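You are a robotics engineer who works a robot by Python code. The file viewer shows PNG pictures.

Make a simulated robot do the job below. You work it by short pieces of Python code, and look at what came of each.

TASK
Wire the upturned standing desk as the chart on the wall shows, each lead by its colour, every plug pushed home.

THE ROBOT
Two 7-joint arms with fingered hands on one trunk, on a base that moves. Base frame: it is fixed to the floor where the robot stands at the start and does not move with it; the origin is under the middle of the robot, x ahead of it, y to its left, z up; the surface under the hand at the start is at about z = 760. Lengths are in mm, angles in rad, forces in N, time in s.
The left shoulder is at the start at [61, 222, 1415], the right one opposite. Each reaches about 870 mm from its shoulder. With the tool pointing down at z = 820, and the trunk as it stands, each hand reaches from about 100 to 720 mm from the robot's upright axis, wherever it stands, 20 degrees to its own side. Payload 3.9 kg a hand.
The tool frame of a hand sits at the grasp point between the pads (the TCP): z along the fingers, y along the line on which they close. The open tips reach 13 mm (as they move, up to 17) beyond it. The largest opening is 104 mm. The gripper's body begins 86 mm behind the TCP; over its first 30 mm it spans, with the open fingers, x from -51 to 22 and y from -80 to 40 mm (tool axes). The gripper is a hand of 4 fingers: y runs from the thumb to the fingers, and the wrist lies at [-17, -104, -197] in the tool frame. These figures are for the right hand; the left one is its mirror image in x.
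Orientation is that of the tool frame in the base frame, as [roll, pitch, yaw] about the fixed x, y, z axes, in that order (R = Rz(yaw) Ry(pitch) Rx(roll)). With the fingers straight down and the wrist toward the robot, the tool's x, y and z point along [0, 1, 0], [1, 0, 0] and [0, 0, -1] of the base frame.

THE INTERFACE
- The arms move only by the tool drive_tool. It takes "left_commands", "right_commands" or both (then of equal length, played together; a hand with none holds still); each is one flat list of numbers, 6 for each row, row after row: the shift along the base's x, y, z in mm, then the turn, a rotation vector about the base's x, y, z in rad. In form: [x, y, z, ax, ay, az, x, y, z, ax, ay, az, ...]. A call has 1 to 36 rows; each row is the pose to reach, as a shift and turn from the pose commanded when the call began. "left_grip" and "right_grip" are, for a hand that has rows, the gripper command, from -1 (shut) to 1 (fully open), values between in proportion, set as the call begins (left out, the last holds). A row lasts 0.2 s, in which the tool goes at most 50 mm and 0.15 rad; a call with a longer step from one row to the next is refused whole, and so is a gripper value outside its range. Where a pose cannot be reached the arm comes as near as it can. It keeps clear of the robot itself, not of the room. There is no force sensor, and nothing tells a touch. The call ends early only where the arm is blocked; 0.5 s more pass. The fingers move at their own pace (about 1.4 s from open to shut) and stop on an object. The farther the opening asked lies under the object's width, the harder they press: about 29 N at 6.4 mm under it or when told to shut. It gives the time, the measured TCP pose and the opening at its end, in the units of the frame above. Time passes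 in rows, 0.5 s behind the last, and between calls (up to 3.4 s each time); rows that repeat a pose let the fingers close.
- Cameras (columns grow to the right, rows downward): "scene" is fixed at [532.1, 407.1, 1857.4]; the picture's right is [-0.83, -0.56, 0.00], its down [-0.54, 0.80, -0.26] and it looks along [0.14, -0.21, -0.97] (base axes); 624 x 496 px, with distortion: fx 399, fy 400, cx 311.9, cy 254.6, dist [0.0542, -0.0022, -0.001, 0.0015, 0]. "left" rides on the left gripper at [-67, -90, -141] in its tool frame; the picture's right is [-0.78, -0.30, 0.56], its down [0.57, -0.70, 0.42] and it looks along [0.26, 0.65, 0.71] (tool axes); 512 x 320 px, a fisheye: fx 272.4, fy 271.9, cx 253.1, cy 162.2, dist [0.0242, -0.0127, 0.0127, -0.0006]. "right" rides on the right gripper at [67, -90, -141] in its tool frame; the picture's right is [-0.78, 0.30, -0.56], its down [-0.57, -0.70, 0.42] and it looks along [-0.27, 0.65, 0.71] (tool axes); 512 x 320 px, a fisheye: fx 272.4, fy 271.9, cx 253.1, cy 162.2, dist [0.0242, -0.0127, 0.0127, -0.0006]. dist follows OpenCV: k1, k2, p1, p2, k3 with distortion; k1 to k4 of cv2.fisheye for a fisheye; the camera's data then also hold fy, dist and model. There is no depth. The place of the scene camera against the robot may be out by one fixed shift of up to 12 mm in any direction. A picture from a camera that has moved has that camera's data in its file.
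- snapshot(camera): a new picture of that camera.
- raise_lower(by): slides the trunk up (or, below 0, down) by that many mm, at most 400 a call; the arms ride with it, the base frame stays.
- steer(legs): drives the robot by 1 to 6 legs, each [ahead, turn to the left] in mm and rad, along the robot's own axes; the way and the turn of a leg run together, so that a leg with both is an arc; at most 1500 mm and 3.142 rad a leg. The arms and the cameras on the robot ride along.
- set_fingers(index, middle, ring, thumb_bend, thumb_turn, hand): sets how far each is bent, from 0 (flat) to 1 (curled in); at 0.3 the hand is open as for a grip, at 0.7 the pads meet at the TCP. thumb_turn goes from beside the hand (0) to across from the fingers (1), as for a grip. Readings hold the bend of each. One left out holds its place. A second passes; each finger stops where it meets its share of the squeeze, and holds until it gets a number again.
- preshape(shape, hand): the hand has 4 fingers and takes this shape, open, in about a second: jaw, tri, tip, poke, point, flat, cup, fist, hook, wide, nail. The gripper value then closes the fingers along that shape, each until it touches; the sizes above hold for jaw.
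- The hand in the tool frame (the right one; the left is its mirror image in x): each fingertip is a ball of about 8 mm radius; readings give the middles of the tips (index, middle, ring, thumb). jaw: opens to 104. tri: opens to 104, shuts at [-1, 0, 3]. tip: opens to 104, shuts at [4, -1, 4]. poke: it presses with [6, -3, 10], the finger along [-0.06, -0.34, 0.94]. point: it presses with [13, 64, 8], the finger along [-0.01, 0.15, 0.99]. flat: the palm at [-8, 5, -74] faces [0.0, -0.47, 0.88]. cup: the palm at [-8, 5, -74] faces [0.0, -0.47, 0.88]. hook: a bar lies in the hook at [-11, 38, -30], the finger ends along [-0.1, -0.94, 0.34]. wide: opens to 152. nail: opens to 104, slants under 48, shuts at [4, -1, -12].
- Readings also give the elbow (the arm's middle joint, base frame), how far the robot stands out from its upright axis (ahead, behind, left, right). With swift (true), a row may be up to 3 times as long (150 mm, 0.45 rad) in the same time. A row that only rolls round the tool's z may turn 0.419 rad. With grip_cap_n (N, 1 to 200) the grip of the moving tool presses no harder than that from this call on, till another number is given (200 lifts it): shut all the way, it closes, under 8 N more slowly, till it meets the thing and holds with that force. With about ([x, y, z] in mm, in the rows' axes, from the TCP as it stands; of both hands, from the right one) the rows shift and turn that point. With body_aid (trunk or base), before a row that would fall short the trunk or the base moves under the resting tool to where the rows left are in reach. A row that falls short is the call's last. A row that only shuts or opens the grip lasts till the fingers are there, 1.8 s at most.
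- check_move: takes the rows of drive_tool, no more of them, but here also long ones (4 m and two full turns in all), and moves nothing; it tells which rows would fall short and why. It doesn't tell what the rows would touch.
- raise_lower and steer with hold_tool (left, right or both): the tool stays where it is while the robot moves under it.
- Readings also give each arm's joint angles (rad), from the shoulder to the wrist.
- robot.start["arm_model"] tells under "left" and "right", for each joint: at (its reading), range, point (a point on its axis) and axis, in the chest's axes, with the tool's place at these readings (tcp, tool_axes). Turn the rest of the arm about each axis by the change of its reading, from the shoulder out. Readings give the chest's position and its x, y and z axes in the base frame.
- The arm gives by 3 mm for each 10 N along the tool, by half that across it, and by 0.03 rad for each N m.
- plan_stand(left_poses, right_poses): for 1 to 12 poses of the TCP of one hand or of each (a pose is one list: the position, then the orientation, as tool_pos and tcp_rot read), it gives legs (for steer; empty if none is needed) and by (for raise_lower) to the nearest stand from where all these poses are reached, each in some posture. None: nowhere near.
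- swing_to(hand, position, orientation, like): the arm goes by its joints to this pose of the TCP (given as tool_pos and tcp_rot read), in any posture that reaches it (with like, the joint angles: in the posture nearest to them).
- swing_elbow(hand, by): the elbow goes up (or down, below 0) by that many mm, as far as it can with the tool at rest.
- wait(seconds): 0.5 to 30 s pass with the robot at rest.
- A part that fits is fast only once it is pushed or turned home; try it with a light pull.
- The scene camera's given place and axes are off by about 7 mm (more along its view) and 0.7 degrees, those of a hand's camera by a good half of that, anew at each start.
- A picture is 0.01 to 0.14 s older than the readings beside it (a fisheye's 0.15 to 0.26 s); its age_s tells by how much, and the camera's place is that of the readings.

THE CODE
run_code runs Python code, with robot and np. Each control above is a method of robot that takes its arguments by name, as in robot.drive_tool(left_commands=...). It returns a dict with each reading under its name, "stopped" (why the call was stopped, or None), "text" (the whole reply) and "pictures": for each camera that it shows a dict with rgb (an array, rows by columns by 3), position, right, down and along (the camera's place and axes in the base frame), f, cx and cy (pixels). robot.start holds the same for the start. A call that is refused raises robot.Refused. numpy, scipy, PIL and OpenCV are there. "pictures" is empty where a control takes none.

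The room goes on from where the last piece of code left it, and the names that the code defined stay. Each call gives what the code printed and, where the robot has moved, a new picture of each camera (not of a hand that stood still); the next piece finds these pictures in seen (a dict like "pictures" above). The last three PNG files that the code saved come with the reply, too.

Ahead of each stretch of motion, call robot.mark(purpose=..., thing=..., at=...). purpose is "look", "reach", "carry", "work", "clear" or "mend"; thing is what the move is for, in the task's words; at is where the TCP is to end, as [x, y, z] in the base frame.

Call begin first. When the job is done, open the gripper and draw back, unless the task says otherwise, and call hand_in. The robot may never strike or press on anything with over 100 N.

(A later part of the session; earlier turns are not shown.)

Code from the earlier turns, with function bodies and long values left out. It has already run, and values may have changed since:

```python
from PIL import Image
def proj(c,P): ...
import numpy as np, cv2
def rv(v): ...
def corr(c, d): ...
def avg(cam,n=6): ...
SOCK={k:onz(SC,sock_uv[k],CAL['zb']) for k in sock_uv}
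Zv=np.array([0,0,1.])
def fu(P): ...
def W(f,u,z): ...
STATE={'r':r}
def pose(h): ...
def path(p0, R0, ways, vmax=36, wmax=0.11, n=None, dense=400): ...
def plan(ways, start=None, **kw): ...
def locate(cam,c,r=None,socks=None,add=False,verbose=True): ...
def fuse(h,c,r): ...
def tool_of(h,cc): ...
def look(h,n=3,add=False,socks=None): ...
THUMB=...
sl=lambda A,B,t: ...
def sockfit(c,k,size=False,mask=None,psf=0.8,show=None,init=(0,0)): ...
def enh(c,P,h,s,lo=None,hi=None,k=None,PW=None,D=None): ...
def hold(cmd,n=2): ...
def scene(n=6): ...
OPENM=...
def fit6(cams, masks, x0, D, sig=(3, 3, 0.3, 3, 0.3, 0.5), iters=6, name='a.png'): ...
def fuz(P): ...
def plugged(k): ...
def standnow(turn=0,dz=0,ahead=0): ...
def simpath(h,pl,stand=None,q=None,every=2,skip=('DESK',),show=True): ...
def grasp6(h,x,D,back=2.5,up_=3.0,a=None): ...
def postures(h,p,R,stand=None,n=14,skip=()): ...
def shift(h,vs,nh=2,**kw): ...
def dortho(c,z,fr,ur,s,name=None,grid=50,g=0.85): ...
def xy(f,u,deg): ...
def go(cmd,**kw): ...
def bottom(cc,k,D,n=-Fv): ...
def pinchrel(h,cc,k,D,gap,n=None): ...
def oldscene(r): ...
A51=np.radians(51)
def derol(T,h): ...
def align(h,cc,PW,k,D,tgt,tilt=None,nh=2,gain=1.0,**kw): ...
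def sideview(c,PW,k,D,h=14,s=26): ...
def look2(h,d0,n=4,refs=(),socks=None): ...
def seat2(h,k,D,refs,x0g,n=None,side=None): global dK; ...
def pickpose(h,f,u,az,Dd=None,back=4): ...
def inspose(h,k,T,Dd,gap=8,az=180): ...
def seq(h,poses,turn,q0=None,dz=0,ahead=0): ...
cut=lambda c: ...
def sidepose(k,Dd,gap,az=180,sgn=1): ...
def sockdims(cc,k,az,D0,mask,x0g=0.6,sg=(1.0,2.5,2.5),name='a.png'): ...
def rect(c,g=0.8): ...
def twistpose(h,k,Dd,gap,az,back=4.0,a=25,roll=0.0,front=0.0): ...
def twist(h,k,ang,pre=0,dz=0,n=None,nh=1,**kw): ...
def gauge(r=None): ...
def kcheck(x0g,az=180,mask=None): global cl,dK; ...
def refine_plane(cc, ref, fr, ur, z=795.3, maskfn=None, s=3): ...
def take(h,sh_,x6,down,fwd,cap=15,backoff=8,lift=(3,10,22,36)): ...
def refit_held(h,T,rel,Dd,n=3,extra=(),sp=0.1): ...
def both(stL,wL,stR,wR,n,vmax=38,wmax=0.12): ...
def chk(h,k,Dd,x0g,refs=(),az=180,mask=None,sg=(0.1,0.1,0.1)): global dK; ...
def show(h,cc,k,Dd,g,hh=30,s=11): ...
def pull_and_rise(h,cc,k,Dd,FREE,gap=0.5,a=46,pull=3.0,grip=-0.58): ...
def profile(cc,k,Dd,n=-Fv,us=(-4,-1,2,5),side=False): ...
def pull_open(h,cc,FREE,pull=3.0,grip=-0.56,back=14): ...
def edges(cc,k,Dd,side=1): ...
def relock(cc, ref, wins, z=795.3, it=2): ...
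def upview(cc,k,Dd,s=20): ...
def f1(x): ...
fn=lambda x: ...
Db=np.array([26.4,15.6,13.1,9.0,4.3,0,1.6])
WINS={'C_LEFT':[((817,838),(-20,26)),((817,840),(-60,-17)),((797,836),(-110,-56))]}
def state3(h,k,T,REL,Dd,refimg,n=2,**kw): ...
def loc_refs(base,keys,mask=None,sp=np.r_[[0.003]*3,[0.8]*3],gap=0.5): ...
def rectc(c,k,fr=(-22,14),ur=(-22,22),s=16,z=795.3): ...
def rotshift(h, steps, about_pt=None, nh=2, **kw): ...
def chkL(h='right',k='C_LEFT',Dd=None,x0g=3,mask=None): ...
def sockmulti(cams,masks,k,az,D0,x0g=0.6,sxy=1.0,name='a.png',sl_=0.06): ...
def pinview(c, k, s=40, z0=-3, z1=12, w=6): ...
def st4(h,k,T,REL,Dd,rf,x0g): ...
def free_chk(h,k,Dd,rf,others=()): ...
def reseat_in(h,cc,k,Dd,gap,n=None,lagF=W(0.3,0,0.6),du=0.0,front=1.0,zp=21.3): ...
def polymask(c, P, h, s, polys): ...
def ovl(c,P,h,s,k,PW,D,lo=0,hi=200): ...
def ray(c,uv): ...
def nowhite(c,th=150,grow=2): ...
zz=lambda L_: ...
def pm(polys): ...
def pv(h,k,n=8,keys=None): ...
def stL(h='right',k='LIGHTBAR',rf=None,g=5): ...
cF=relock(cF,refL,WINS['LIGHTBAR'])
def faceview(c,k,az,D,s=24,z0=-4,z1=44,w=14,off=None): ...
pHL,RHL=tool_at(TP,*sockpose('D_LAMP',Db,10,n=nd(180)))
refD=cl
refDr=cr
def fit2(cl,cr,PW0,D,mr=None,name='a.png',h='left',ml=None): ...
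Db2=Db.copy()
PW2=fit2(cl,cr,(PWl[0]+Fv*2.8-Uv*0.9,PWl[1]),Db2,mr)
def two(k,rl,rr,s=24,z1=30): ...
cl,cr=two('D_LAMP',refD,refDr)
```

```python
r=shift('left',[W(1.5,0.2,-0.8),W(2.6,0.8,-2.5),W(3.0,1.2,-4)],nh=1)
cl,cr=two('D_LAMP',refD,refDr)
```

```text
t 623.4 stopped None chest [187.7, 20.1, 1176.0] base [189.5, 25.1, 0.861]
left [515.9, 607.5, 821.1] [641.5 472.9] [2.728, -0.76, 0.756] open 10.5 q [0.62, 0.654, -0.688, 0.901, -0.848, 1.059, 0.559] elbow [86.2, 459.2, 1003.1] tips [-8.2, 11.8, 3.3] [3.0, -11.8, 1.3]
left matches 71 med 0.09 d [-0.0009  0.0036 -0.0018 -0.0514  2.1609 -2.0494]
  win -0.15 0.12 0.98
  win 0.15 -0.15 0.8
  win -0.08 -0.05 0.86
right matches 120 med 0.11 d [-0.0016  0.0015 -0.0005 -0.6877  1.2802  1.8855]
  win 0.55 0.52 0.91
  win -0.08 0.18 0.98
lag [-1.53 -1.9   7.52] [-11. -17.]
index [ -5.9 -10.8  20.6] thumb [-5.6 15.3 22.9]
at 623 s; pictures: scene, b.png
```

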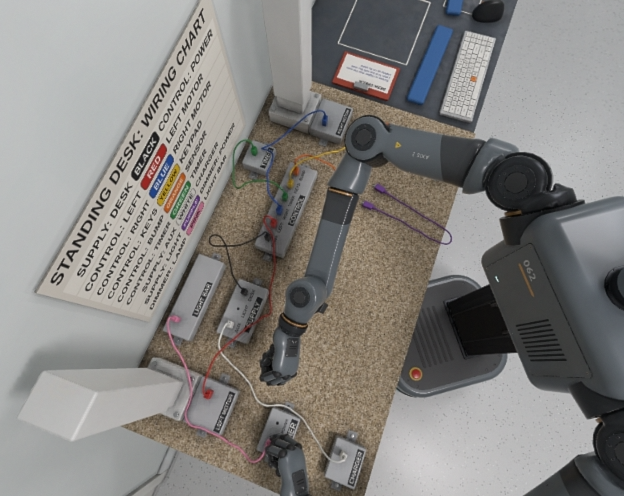

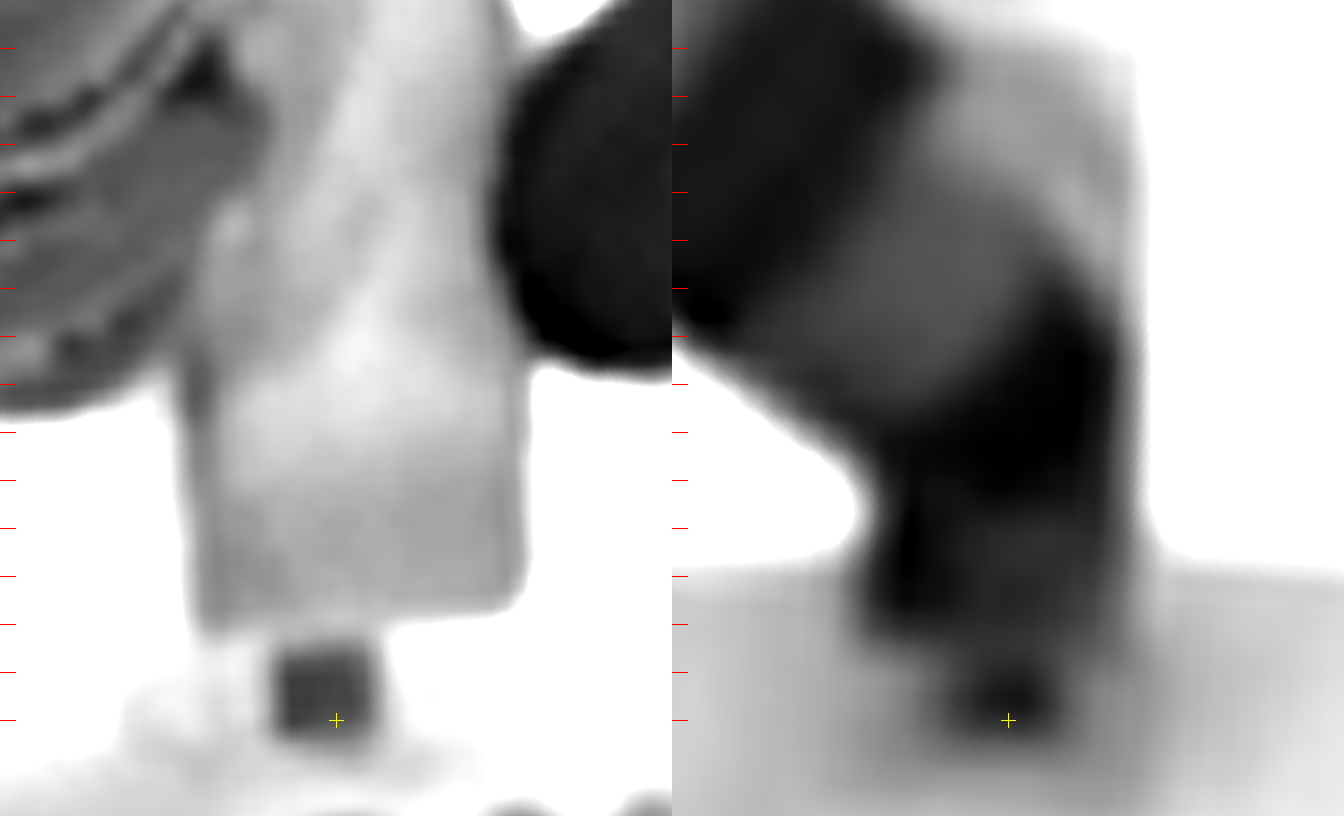

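```python
r=shift('left',[W(0.3,-1.2,0),W(0.6,-2.4,-0.5),W(0.6,-3.0,-1)],nh=1)
cl,cr=two('D_LAMP',refD,refDr)
```

```text
t 624.7 stopped None chest [187.8, 20.4, 1177.0] base [189.5, 25.1, 0.861]
left [517.3, 606.9, 818.7] [642.7 472. ] [2.728, -0.755, 0.756] open 10.6 q [0.62, 0.653, -0.691, 0.899, -0.85, 1.058, 0.56] elbow [85.7, 459.5, 1001.2] tips [-8.2, 11.8, 3.3] [3.0, -11.8, 1.3]
left matches 69 med 0.1 d [-0.0008  0.0023 -0.0006  1.2833  1.8819 -1.6269]
  win -0.12 0.08 0.97
  win -0.42 0.15 0.78
  win -0.18 -0.15 0.87
right matches 122 med 0.11 d [-0.0019  0.0012 -0.0006 -0.5408  0.8292  1.8748]
  win 0.48 0.48 0.93
  win -0.12 0.22 0.98
lag [-2.    0.25  5.27] [ -9. -11.]
index [ -5.7 -11.7  17.4] thumb [-5.5 14.4 19.6]
at 625 s; pictures: scene, b.png
```

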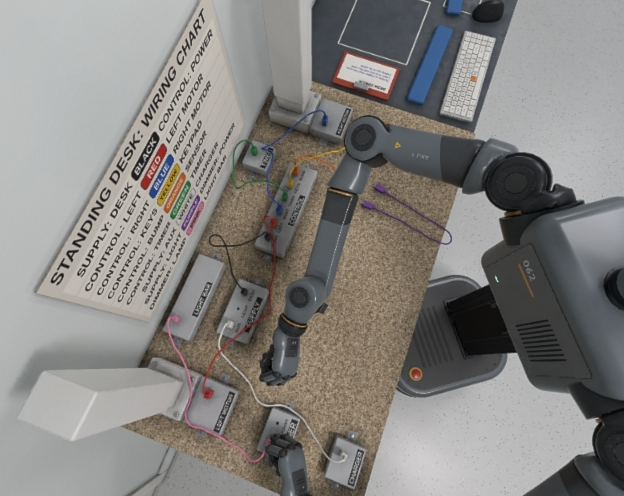

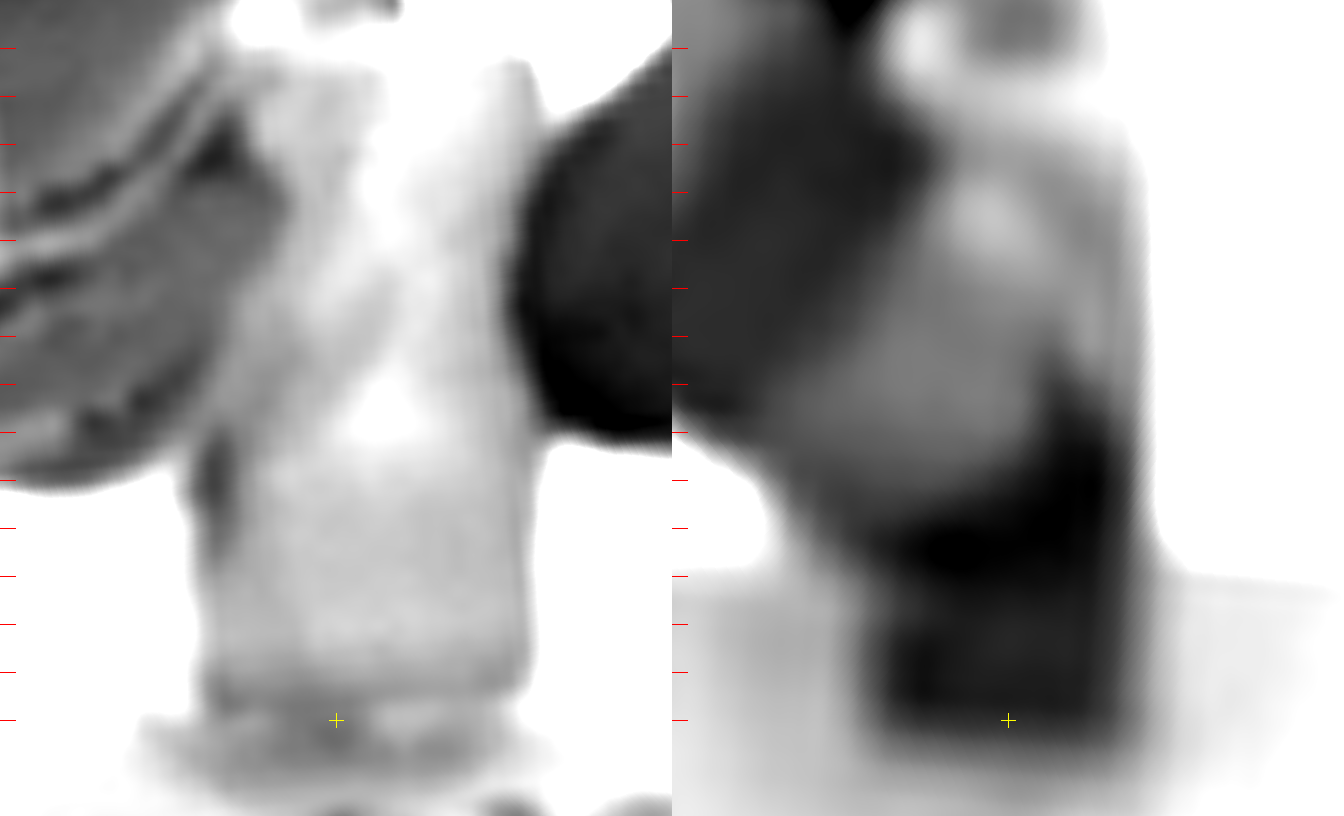

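```python
r=shift('left',[W(0.3,0.1,-2),W(0.6,0.3,-4),W(0.8,0.6,-5.5)],nh=1)
cl,cr=two('D_LAMP',refD,refDr)
x=sockdims(cl,'D_LAMP',180,Db,THUMB['left'],x0g=0.5,sg=(0.1,0.1,0.1))
```

```text
t 625.6 stopped None chest [186.8, 21.0, 1176.0] base [189.5, 25.1, 0.861]
left [517.2, 606.5, 817.1] [642.5 471.7] [2.725, -0.757, 0.759] open 10.9 q [0.623, 0.646, -0.691, 0.883, -0.845, 1.063, 0.55] elbow [86.5, 457.7, 1003.3] tips [-8.2, 11.8, 3.3] [2.1, -11.9, 1.9]
left matches 67 med 0.11 d [-0.0022  0.0033 -0.0006  0.5415  1.6898 -1.4563]
  win -0.18 0.15 0.98
  win -0.15 -0.18 0.79
  win 0.05 -0.08 0.8
right matches 123 med 0.1 d [-0.001   0.0022 -0.0005 -0.8479 -0.1423  2.1603]
  win 0.52 0.85 0.58
  win -0.12 0.22 0.94
lag [-1.76 -0.74  9.18] [-16. -20.]
index [ -4.7 -12.1  15.8] thumb [-4.5 13.8 16.9]
gap 1.06 rest [ 0.101  0.221  0.005  0.001 -0.011] dims [26.4 15.5 13.1] sd [0.1  0.18 0.11 0.01 0.01 0.03 0.09 0.09 0.1 ] rms 6.6
at 626 s; pictures: scene, b.png, a.png
```

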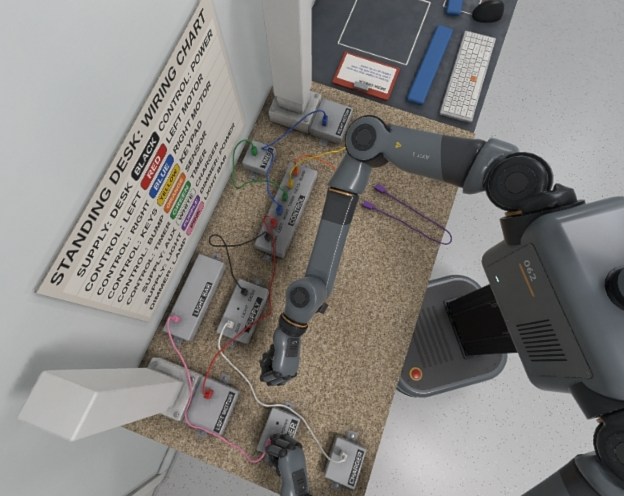

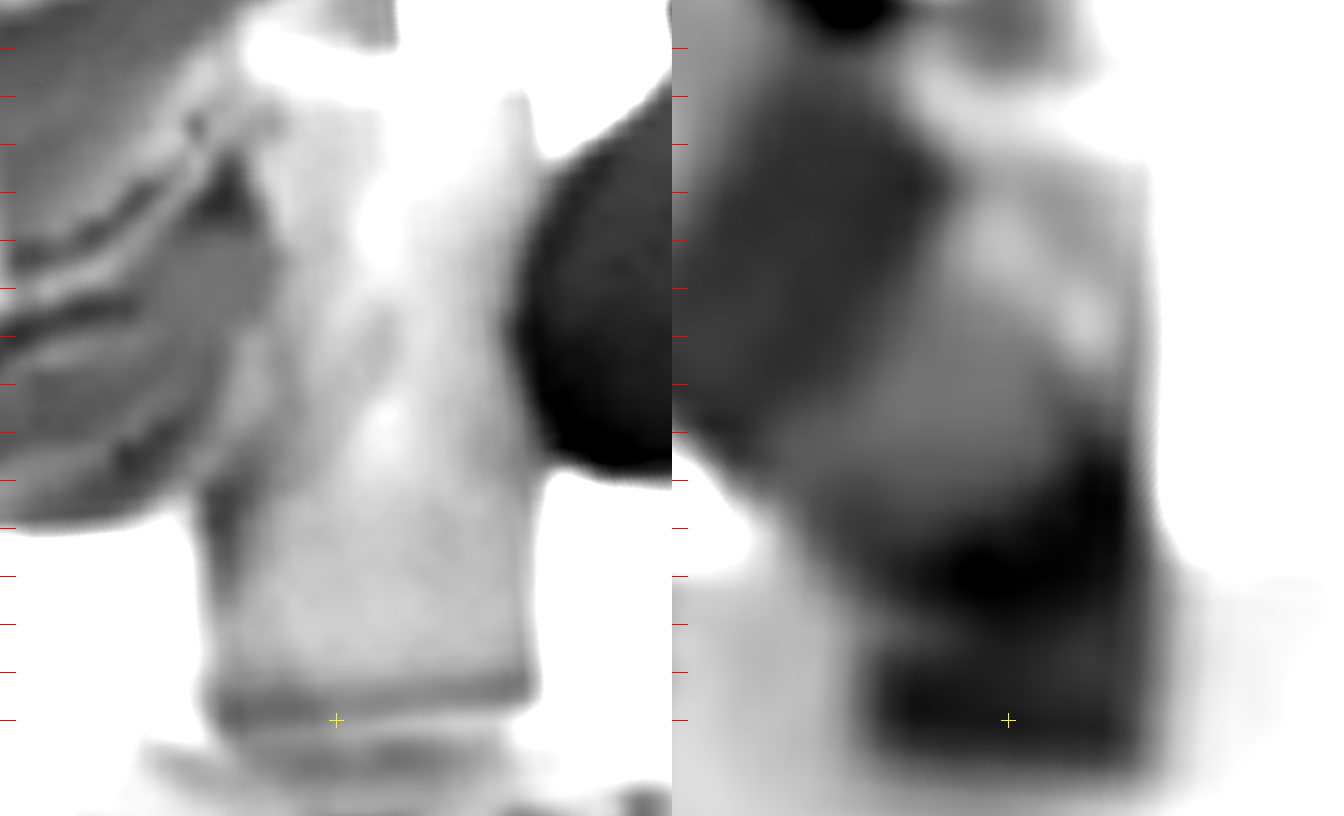

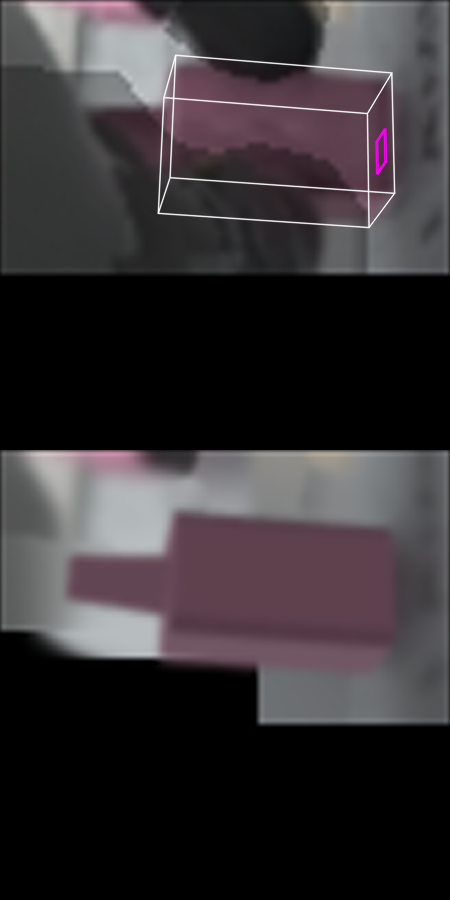

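```python
r=shift('left',[W(0.8,-0.8,0),W(1.8,-1.6,0),W(2.2,-2.2,0)],nh=1)
cl,cr=two('D_LAMP',refD,refDr)
x=sockdims(cl,'D_LAMP',180,Db,THUMB['left'],x0g=0.5,sg=(0.1,0.1,0.1),name=None)
```

```text
t 626.6 stopped None chest [187.1, 20.7, 1175.6] base [189.5, 25.1, 0.861]
left [517.9, 607.0, 816.4] [643.3 472. ] [2.725, -0.757, 0.76] open 10.9 q [0.621, 0.646, -0.693, 0.888, -0.846, 1.058, 0.552] elbow [85.7, 458.1, 1000.9] tips [-8.2, 11.8, 3.3] [2.1, -11.9, 1.9]
left matches 68 med 0.11 d [-0.0004  0.0038 -0.002   0.9003  1.9563 -2.0151]
  win -0.22 0.12 0.96
  win -0.48 0.05 0.77
  win -0.22 0.12 0.87
right matches 123 med 0.1 d [-0.0012  0.0022 -0.0005 -0.9137 -0.1963  1.8818]
  win 0.82 0.62 0.75
  win -0.12 0.22 0.97
lag [-3.61  1.3   8.07] [-17. -14.]
index [ -4.3 -12.2  14.8] thumb [-4.2 13.6 15.8]
gap 0.83 rest [-0.027 -0.01   0.005  0.002  0.15 ] dims [26.4 15.6 13.1] sd [0.1  0.18 0.14 0.01 0.01 0.04 0.09 0.09 0.1 ] rms 6.6
at 627 s; pictures: scene, b.png
```

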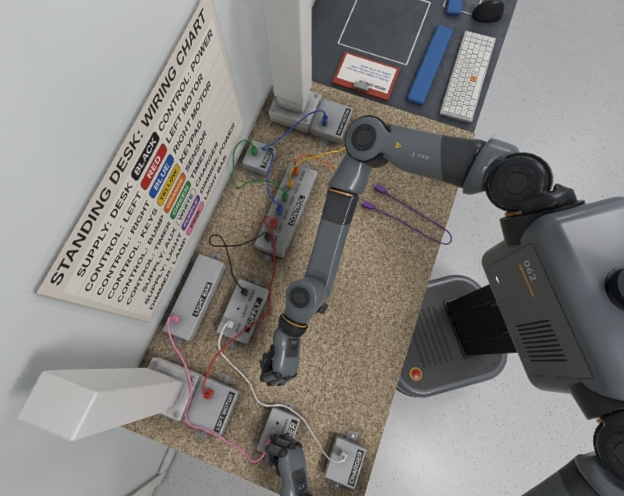

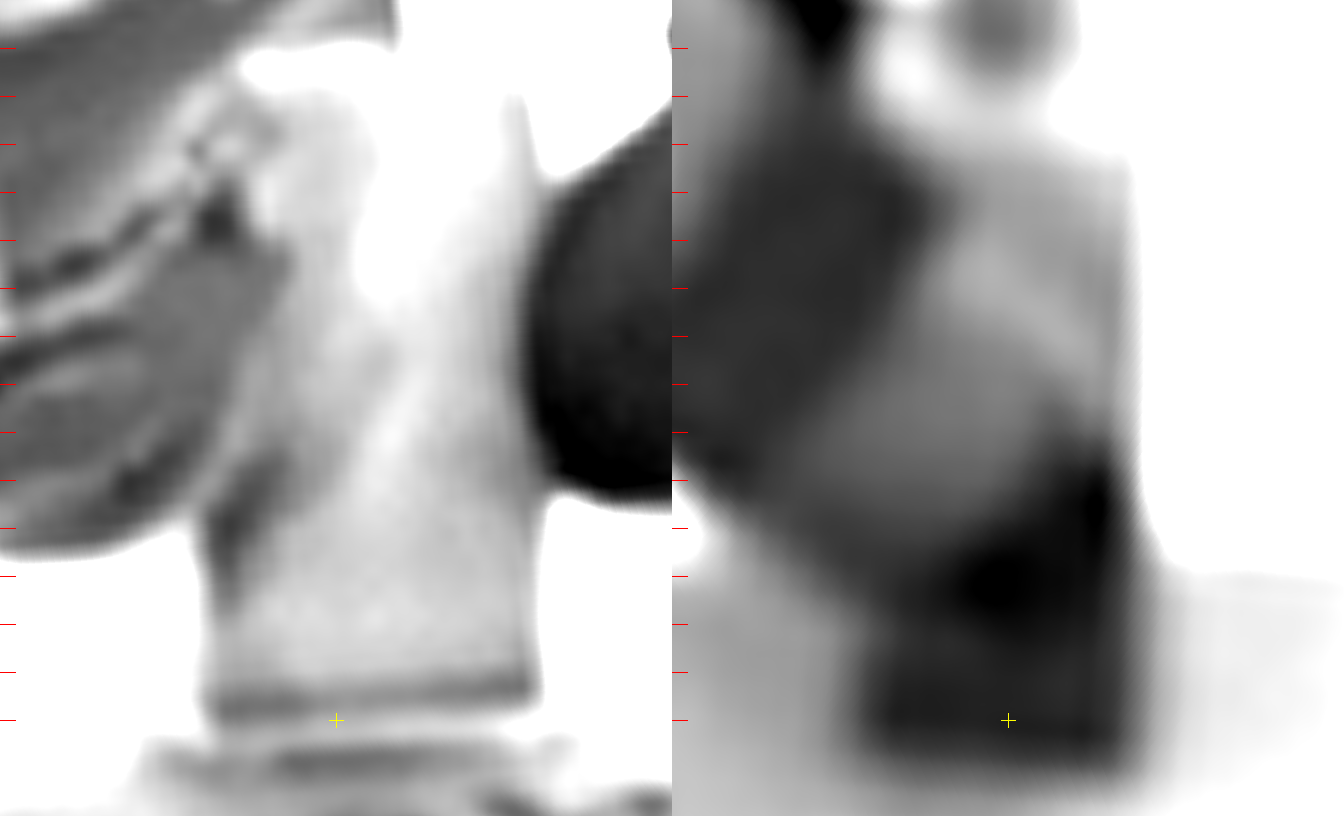

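```python
def edgeprof(c,k,az,D,off=None,half=3.5,top=True):
    im,raw,zz_,ll=faceview(c,k,az,D,s=18,off=off,z1=34,z0=-6)
    pr=raw[:,np.abs(ll)<half].mean(1);ch=pr[:,0]-pr[:,1]
    lo=ch[np.abs(zz_+3)<0.5].mean();hi=ch[np.abs(zz_-3.5)<0.5].mean();i=np.where((zz_<3.5)&(np.abs(ch-lo)<np.abs(hi-lo)/2))[0][0]
    e=(np.array(c['position'])-SOCK[k]);el=e[2]/np.hypot(*e[:2])
    print('colour edge at',round(zz_[i],2),'elev',round(el,2),'lo/hi',round(lo,1),round(hi,1));return im
cl=relock(look('left',16),refD,WINS['D_LAMP']);cr=look('right',16);cr2=relock(cr,refDr,[((600,619),(410,497)),((621,636),(410,492))])
ims=[edgeprof(cl,'D_LAMP',180,Db),edgeprof(cr2,'D_LAMP',270,Db,off=7.8),edgeprof(cF,'LIGHTBAR',174,Db)]
print(sockfit(cl,'D_POWER'),sockfit(refD,'D_POWER'),sockfit(cr2,'D_POWER'),sockfit(refDr,'D_POWER'))
Image.fromarray(np.hstack(ims)).save('b.png')
```

```text
left matches 68 med 0.11 d [-0.0003  0.0037 -0.002   0.9158  1.9725 -2.0106]
  win -0.22 0.12 0.96
  win -0.48 0.05 0.77
  win -0.18 0.12 0.87
right matches 122 med 0.11 d [-0.0012  0.0023 -0.0005 -0.9305 -0.1923  1.8761]
  win -0.05 0.52 0.83
  win 0.08 1.15 0.91
colour edge at 0.56 elev 0.22 lo/hi 1.4 23.8
colour edge at 0.11 elev 0.36 lo/hi -6.3 12.4
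colour edge at 0.78 elev 0.29 lo/hi -5.3 27.9
{'uv': array([277.87732029, 157.55176322]), 'd': array([0.02, 0.05]), 'mm': array([ 0.09, -0.06]), 'amp': np.float64(-34.3), 'rms': 5.8} {'uv': array([300.35265447, 159.16483928]), 'd': array([-0.01, -0.25]), 'mm': array([-0.19, -0.05]), 'amp': np.float64(-79.9), 'rms': 2.2} {'uv': array([192.27977697, 114.0097818 ]), 'd': array([-0.27, -0.18]), 'mm': array([-0.69, -0.22]), 'amp': np.float64(-98.8), 'rms': 3.0} {'uv': array([192.66478139, 111.62840397]), 'd': array([ 0.07, -0.09]), 'mm': array([ 0.2 , -0.09]), 'amp': np.float64(-97.1), 'rms': 2.5}
at 627 s; pictures: b.png
```

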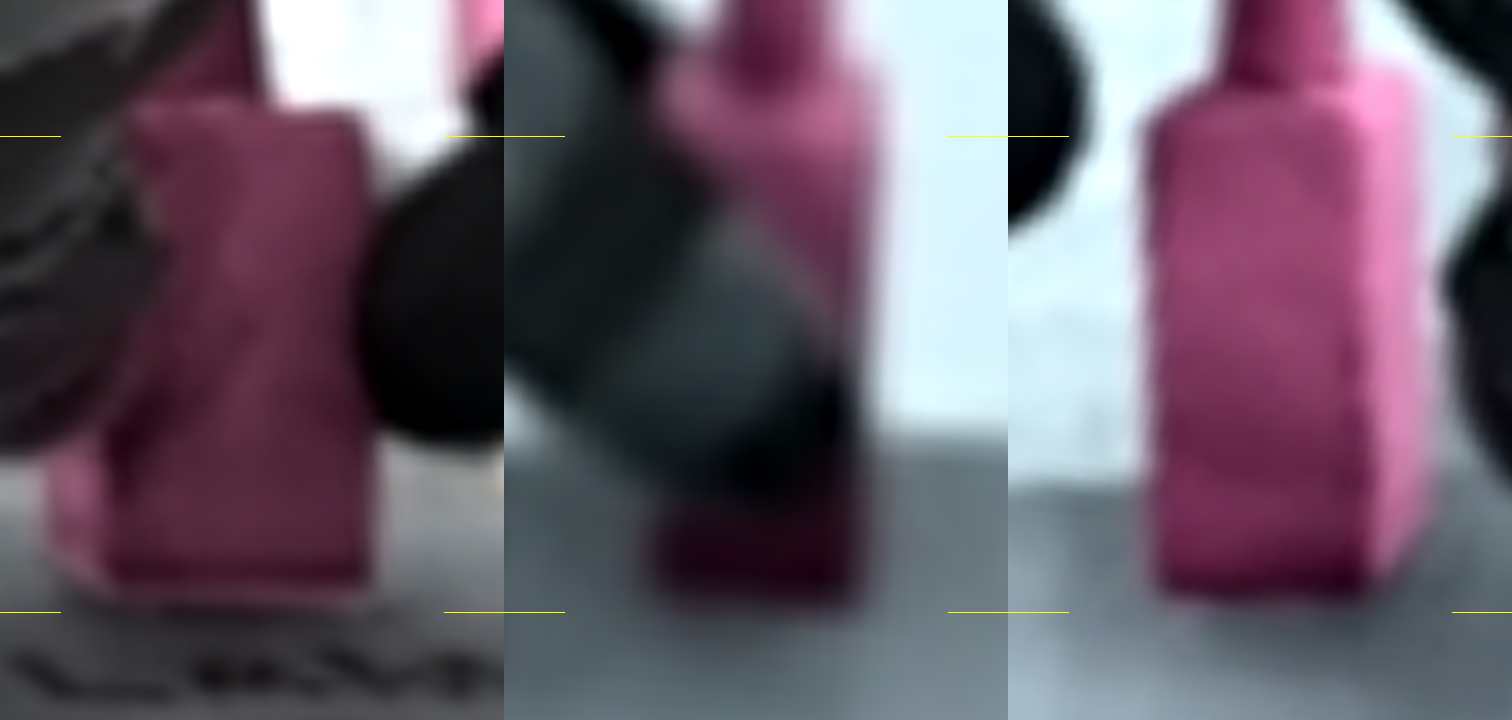

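```python
robot.mark(purpose='work',thing='light pull on the pink plug in the dimmer, then let go',at=(STATE['cmd'][0]+Zv*12).tolist())
r=pull_open('left',cl,W(1.0,0.2,-0.3),pull=2.5,back=16)
cl=relock(look('left',16),refD,WINS['D_LAMP']);cr=look('right',16);cr2=relock(cr,refDr,[((600,619),(410,497)),((621,636),(410,492))])
ims=[edgeprof(cl,'D_LAMP',180,Db),edgeprof(cr2,'D_LAMP',270,Db,off=7.8)]
print(sockfit(cr2,'D_POWER')['mm'])
Dp=Db.copy();Dp[0]=27.1
x=sockdims(cl,'D_LAMP',180,Dp,OPENM['left'],x0g=0.5,sg=(0.1,0.1,0.1));plugged('D_LAMP')
Image.fromarray(np.hstack(ims)).save('b.png')
```

```text
t 627.6 stopped None chest [188.3, 21.6, 1175.7] base [189.5, 25.2, 0.861]
left [515.9, 606.9, 818.2] [641.4 472.4] [2.733, -0.75, 0.753] open 10.8 q [0.616, 0.663, -0.693, 0.916, -0.853, 1.052, 0.571] elbow [82.7, 457.6, 1000.7] tips [-8.2, 11.8, 3.3] [1.3, -12.5, 3.2]
pull gauge [2. 3.]
t 629.7 stopped None chest [188.0, 21.3, 1175.8] base [189.5, 25.1, 0.861]
left [505.0, 602.9, 829.2] [629.8 471. ] [2.731, -0.749, 0.756] open 23.4 q [0.583, 0.71, -0.679, 1.0, -0.857, 1.04, 0.606] elbow [65.6, 457.7, 1003.7] tips [-8.7, 17.5, 3.8] [-0.4, -21.4, 2.5]
left matches 6 med 5.8 d [-0.      0.0001 -0.      0.0622  0.0066 -0.0591]
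  win 0.88 -1.45 0.03
  win 3.12 1.78 0.4
  win -1.18 -1.22 0.33
right matches 119 med 0.11 d [-0.001   0.0005 -0.0017 -0.3928  1.1025  0.3777]
  win -0.12 -0.18 0.93
  win 0.15 -0.45 0.93
colour edge at 2.83 elev 0.29 lo/hi -1.2 8.9
colour edge at 0.67 elev 0.36 lo/hi -7.0 26.2
[ 0.33 -0.16]
gap 4.89 rest [-0.333 -0.869  0.015 -0.06  -0.012] dims [27.  15.8 13.1] sd [0.16 0.18 0.15 0.01 0.01 0.03 0.09 0.09 0.1 ] rms 8.2
at 630 s; pictures: scene, left, a.png, b.png
```

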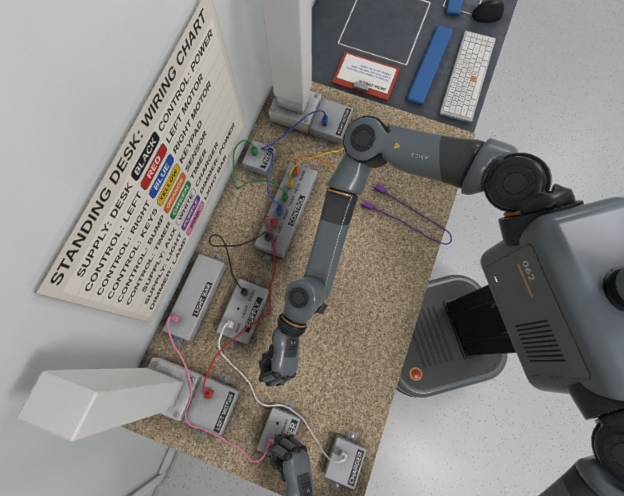

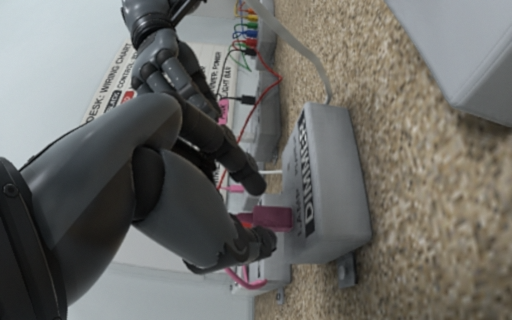

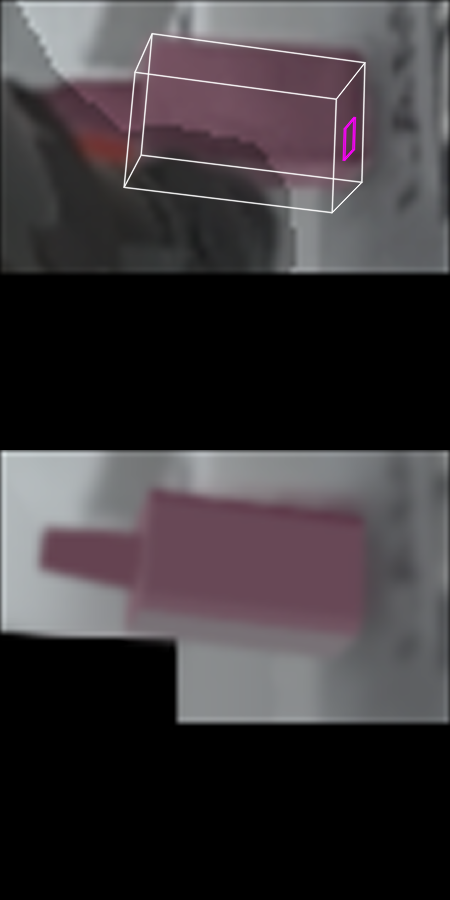

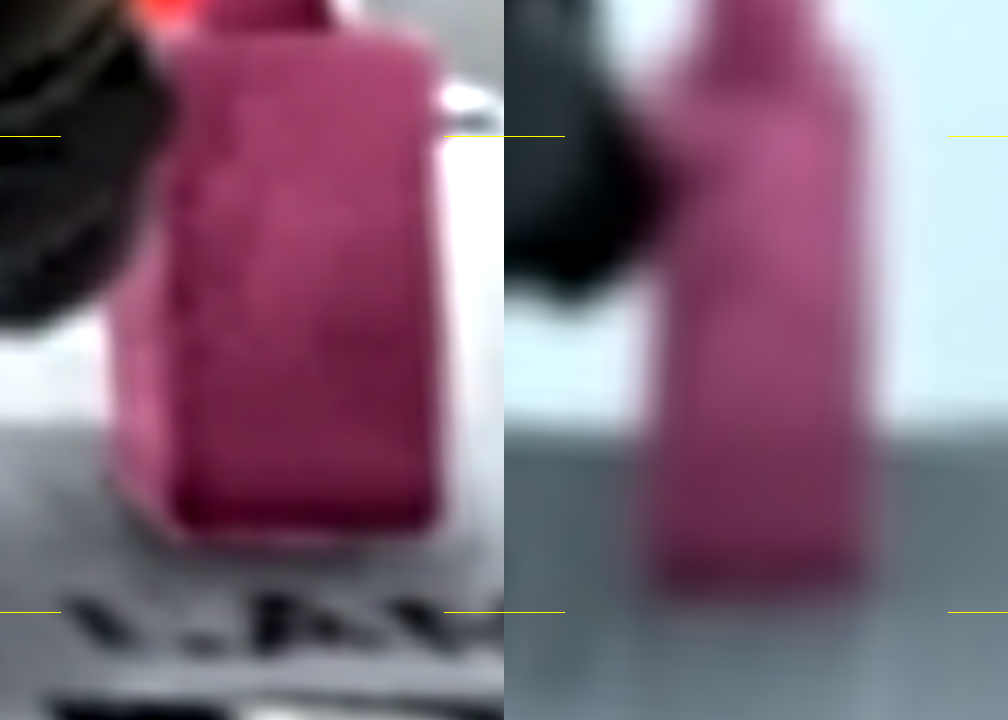

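```python
c=fuse('left',avg('left',16),STATE['r']);c=corr(c,np.array([-0.0005,0.0035,-0.0015,0.9,2.4,-1.8]))
cl,_=locate('left',c);cl=relock(cl,refD,WINS['D_LAMP'])
ims=[edgeprof(cl,'D_LAMP',180,Db)];print(sockfit(cl,'D_POWER')['mm'])
x=sockdims(cl,'D_LAMP',180,Dp,OPENM['left'],x0g=0.5,sg=(0.1,0.1,0.1))
Image.fromarray(np.hstack(ims)).save('b.png')
```

```text
left matches 74 med 0.11 d [-0.001   0.0012  0.0009  1.8606  1.1692  1.8529]
  win -0.22 0.12 0.99
  win 0.08 -0.15 0.81
  win 0.12 -0.12 0.89
colour edge at 0.5 elev 0.28 lo/hi -0.3 24.2
[ 0.4  -0.47]
gap 0.44 rest [ 0.001 -0.009 -0.002  0.021 -0.014] dims [27.  15.6 13.1] sd [0.12 0.17 0.1  0.01 0.01 0.02 0.09 0.08 0.1 ] rms 6.5
at 630 s; pictures: a.png, b.png
```

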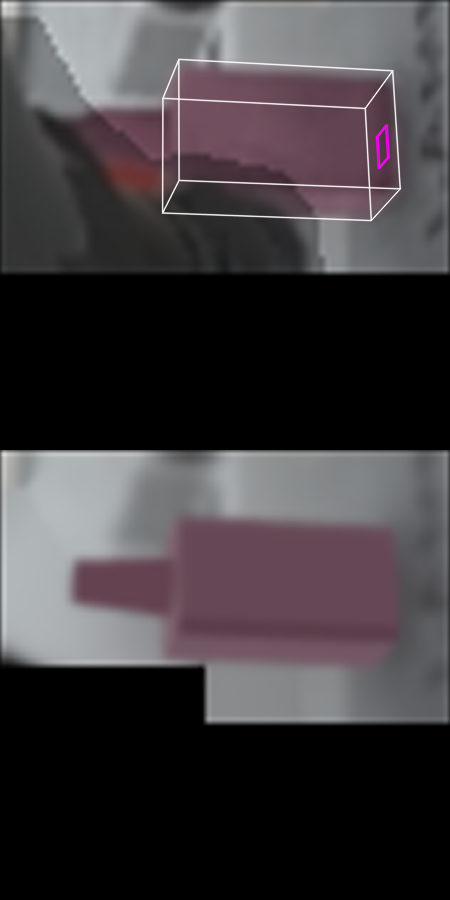

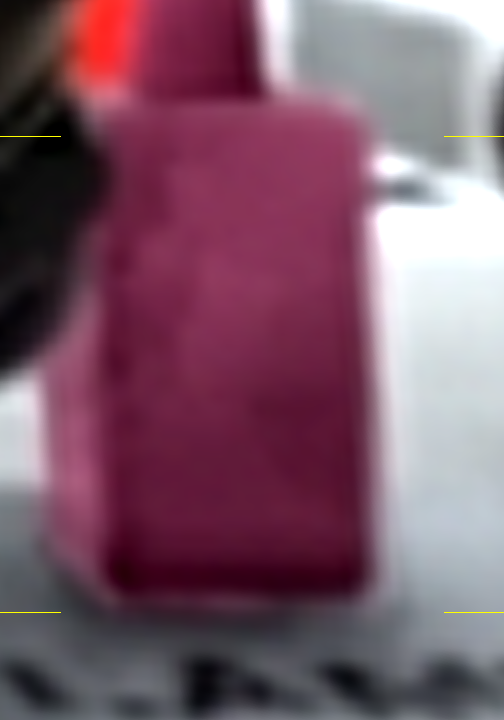

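```python
cs=scene(8);dortho(cs,765,(340,900),(-480,60),2,name='c.png')
XP={}
for nm,(f_,u_) in (('P1',(623,-201)),('P2',(608,-265))):
    XP[nm]=fit6([cs],[None],np.r_[xy(f_,u_,-8),0,0,0],Db,sig=(4,4,0.4,0.3,0.03,0.03),name=None,iters=8);print(nm,fu(np.r_[XP[nm][:2],0]),np.degrees(XP[nm][2]-0.231))
for turn in (-0.45,-0.63,-0.8):
    for nm in ('P1',):
        pg,Rg,Tg=grasp6('right',XP[nm],Db,back=5.5,up_=2.7,a=A51);print(turn,nm,'wrist',np.round(fuz(pg+Rg@np.array([-17,-104,-197]))))
        postures('right',pg,Rg,stand=standnow(turn),n=8,skip=('DESK',))
```

```text
fit [652.46 -52.07   0.15   0.     0.01   0.  ] sd [0.41 0.28 0.03 0.3  0.03 0.03] rms [8.67]
P1 [ 623.1 -200.4] -4.724790693491643
fit [ 651.83 -115.58   -0.01    0.03   -0.      0.  ] sd [0.39 0.3  0.03 0.3  0.03 0.03] rms [7.89]
P2 [ 607.9 -262. ] -13.64094768160789
-0.45 P1 wrist [506. -81. 925.]
[-0.48, -0.14, -0.48, 1.95, -1.08, -1.53, 2.56] [182.0, -191.0, 910.0] {}
[1.64, 0.66, -2.47, 2.3, 1.0, -1.42, -1.84] [603.0, -250.0, 1218.0] {}
[-0.46, -0.0, -0.33, 2.27, 2.25, 1.64, -0.85] [190.0, -233.0, 904.0] {}
[-0.48, -0.05, -0.32, 2.27, 2.22, 1.61, -0.88] [184.0, -220.0, 906.0] {}
[-0.52, -0.13, -0.31, 2.27, 2.17, 1.54, -0.92] [175.0, -198.0, 912.0] {}
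[0.95, 0.97, -1.57, 2.05, -2.48, 1.88, 0.57] [542.0, -379.0, 1095.0] {}
[1.04, 0.96, -1.67, 2.04, -2.42, 1.83, 0.63] [554.0, -368.0, 1109.0] {}
[1.13, 0.93, -1.77, 2.03, -2.36, 1.79, 0.68] [565.0, -355.0, 1124.0] {}
-0.63 P1 wrist [506. -81. 925.]
[-0.23, 0.09, -0.72, 1.87, -0.86, -1.73, 2.67] [211.0, -252.0, 889.0] {}
[-0.12, 0.25, -0.82, 1.9, -0.69, -1.85, 2.79] [240.0, -295.0, 890.0] {}
[-0.38, -0.17, -0.58, 1.83, -1.1, -1.52, 2.52] [179.0, -178.0, 903.0] {}
[0.84, 0.81, -1.7, 2.14, 0.45, -1.98, -2.48] [467.0, -408.0, 1043.0] {}
[-0.26, 0.1, -0.49, 2.15, 2.31, 1.74, -0.82] [206.0, -259.0, 890.0] {}
[1.14, 0.76, -1.69, 1.92, -2.41, 1.82, 0.54] [522.0, -373.0, 1106.0] {}
-0.8 P1 wrist [506. -81. 925.]
[-0.09, 0.08, -0.85, 1.76, -0.8, -1.75, 2.67] [212.0, -253.0, 885.0] {}
[-0.02, 0.16, -0.92, 1.78, -0.7, -1.81, 2.74] [228.0, -278.0, 886.0] {}
[1.03, 0.62, -1.81, 2.03, 0.55, -1.91, -2.5] [454.0, -400.0, 1059.0] {}
[0.04, 0.25, -0.7, 2.02, 2.53, 1.89, -0.67] [245.0, -312.0, 892.0] {}
[1.22, 0.56, -1.71, 1.8, -2.41, 1.79, 0.44] [489.0, -374.0, 1105.0] {}
[1.3, 0.54, -1.79, 1.79, -2.33, 1.73, 0.5] [500.0, -361.0, 1124.0] {}
at 630 s; pictures: c.png
```

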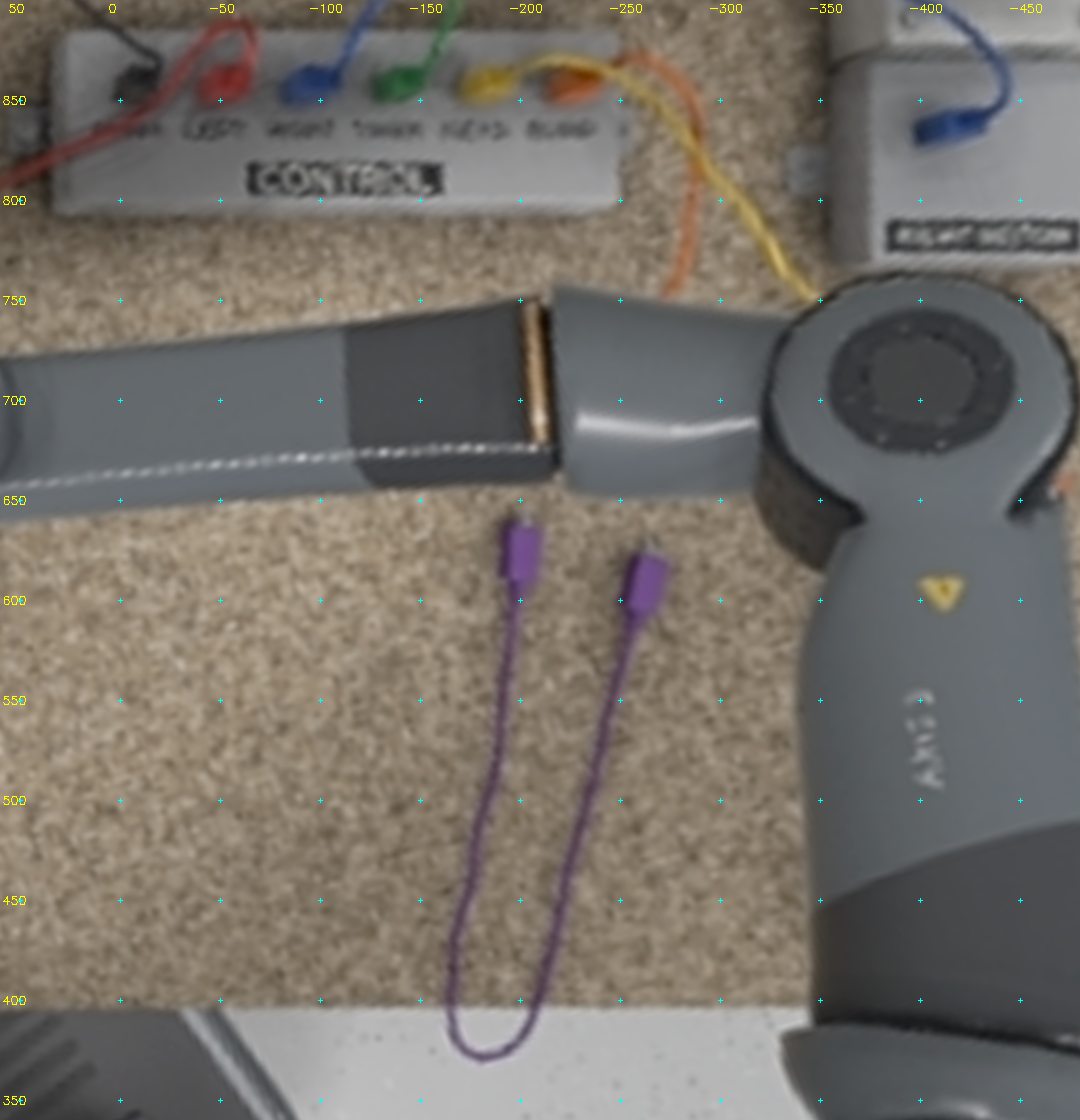

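```python
pR,RR=pose('right');pL,RL=pose('left');cp,cR=standnow()
cr=look('right',3)
Rk=rv(Zv*np.radians(244-222))@RR;pk=W(530,325,835)
c2=dict(cr);Rt=Rk@RR.T;c2['position']=pk+Rt@(np.array(cr['position'])-pR)
for n_ in ('right','down','along'): c2[n_]=Rt@np.array(cr[n_])
print('cam',np.round(fuz(c2['position'])),np.round(proj(c2,SOCK['CHARGER'])),np.round(proj(c2,SOCK['CHARGER']+Zv*40)))
waysR=[(W(610,315,850),sl(RR,Rk,0.6)),(pk,Rk)]
waysL=[(pL-RL[:,2]*22+Zv*25,RL),(W(612,470,912),RL)]
simpath('right',path(pR,RR,waysR));simpath('left',path(pL,RL,waysL),skip=('DESK','DIMMER'))
cmd=hold(plan({'right':waysR,'left':waysL}),2);print(len(cmd['right_commands'])//6,robot.check_move(**cmd)['text'][:100])
```

```text
right matches 119 med 0.11 d [-0.0011  0.0005 -0.0017 -0.3877  1.0942  0.3725]
cam [529. 152. 872.] [233. 162.] [270. 161.]
0 [698. 320. 867.] [ 0.91  0.98 -1.41  1.76 -0.13 -0.15  0.48] e 0 elb [ 660. -194. 1092.] {}
2 [635. 314. 855.] [ 0.87  0.98 -1.44  1.85 -0.18 -0.12  0.44] e 0 elb [ 656. -200. 1083.] {}
4 [568. 319. 842.] [ 0.87  0.92 -1.5   1.9  -0.23 -0.11  0.4 ] e 0 elb [ 653. -187. 1072.] {}
6 [530. 325. 835.] [ 0.88  0.87 -1.54  1.9  -0.24 -0.11  0.38] e 0 elb [ 652. -174. 1066.] {}
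0 [624. 471. 839.] [ 0.57  0.74 -0.67  1.05 -0.85  1.04  0.63] e 0 elb [ 159.  436. 1006.] {'P_D_LAMP': ('th1', 11), 'Q_D_LAMP': ('th1', 14)}
2 [613. 471. 884.] [ 0.56  0.84 -0.65  1.2  -0.85  1.02  0.74] e 0 elb [ 138.  449. 1022.] {}
4 [612. 470. 912.] [ 0.57  0.89 -0.64  1.26 -0.85  1.01  0.8 ] e 0 elb [ 133.  456. 1033.] {}
9 every row is in reach
left fingertips at the last pose, as now bent (base frame): [[494.0, 580.0, 90
at 630 s; pictures: scene
```

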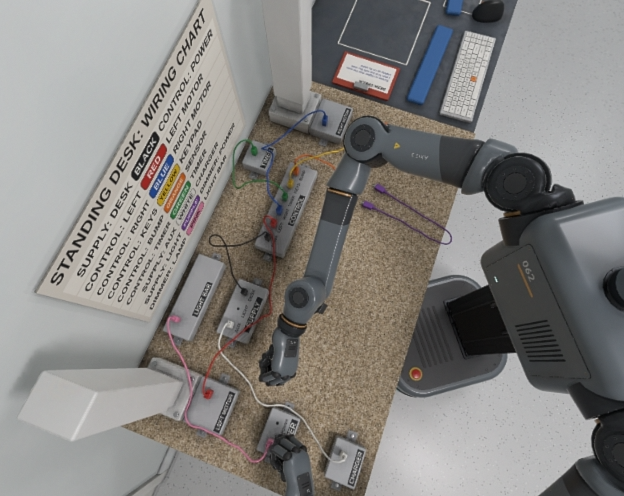

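```python
Rk=rv(Zv*np.radians(233-222))@RR;pk=W(545,335,838)
c2=dict(cr);Rt=Rk@RR.T;c2['position']=pk+Rt@(np.array(cr['position'])-pR)
for n_ in ('right','down','along'): c2[n_]=Rt@np.array(cr[n_])
print('cam',np.round(fuz(c2['position'])),np.round(proj(c2,SOCK['CHARGER'])),np.round(proj(c2,SOCK['CHARGER']+Zv*40)))
waysR=[(W(620,322,853),sl(RR,Rk,0.6)),(pk,Rk)]
robot.mark(purpose='clear',thing='pink plug in the dimmer',at=waysL[-1][0].tolist())
r=go(hold(plan({'right':waysR,'left':waysL}),2))
cr=look('right',20);cl=look('left',20)
Image.fromarray(np.hstack([enh(cr,SOCK['CHARGER']+Zv*12,30,12),enh(cl,SOCK['CHARGER']+Zv*12,60,6)])).save('b.png')
Image.fromarray(np.hstack([dortho(cr,795.3,(420,512),(390,505),4,grid=10),dortho(cs,795.3,(420,512),(390,505),4,grid=10),dortho(cl,795.3,(420,512),(390,505),4,grid=10)])).save('a.png')
```

```text
cam [511. 165. 875.] [225. 127.] [263. 125.]
t 631.5 stopped None chest [189.0, 22.0, 1176.1] base [189.5, 25.1, 0.861]
left [488.4, 598.0, 913.3] [612.6 470. ] [2.731, -0.749, 0.756] open 23.4 q [0.567, 0.885, -0.628, 1.264, -0.86, 1.016, 0.806] elbow [23.4, 473.5, 1033.5] tips [-8.7, 17.5, 3.8] [-0.4, -21.4, 2.5]
right [452.5, 448.3, 836.8] [543.3 332.5] [2.878, 0.771, -2.317] open 23.7 q [0.838, 0.833, -1.503, 1.923, -0.291, -0.325, 0.471] elbow [671.4, -14.9, 1052.4] tips [7.8, 17.8, 3.4] [0.3, -20.5, 2.3]
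right matches 136 med 0.08 d [-0.0012  0.0007 -0.001  -0.8212  0.6702  1.2393]
left matches 140 med 0.11 d [-0.0008  0.004   0.0016  0.8933  1.6242 -1.1477]
at 632 s; pictures: scene, right, left, b.png, a.png
```

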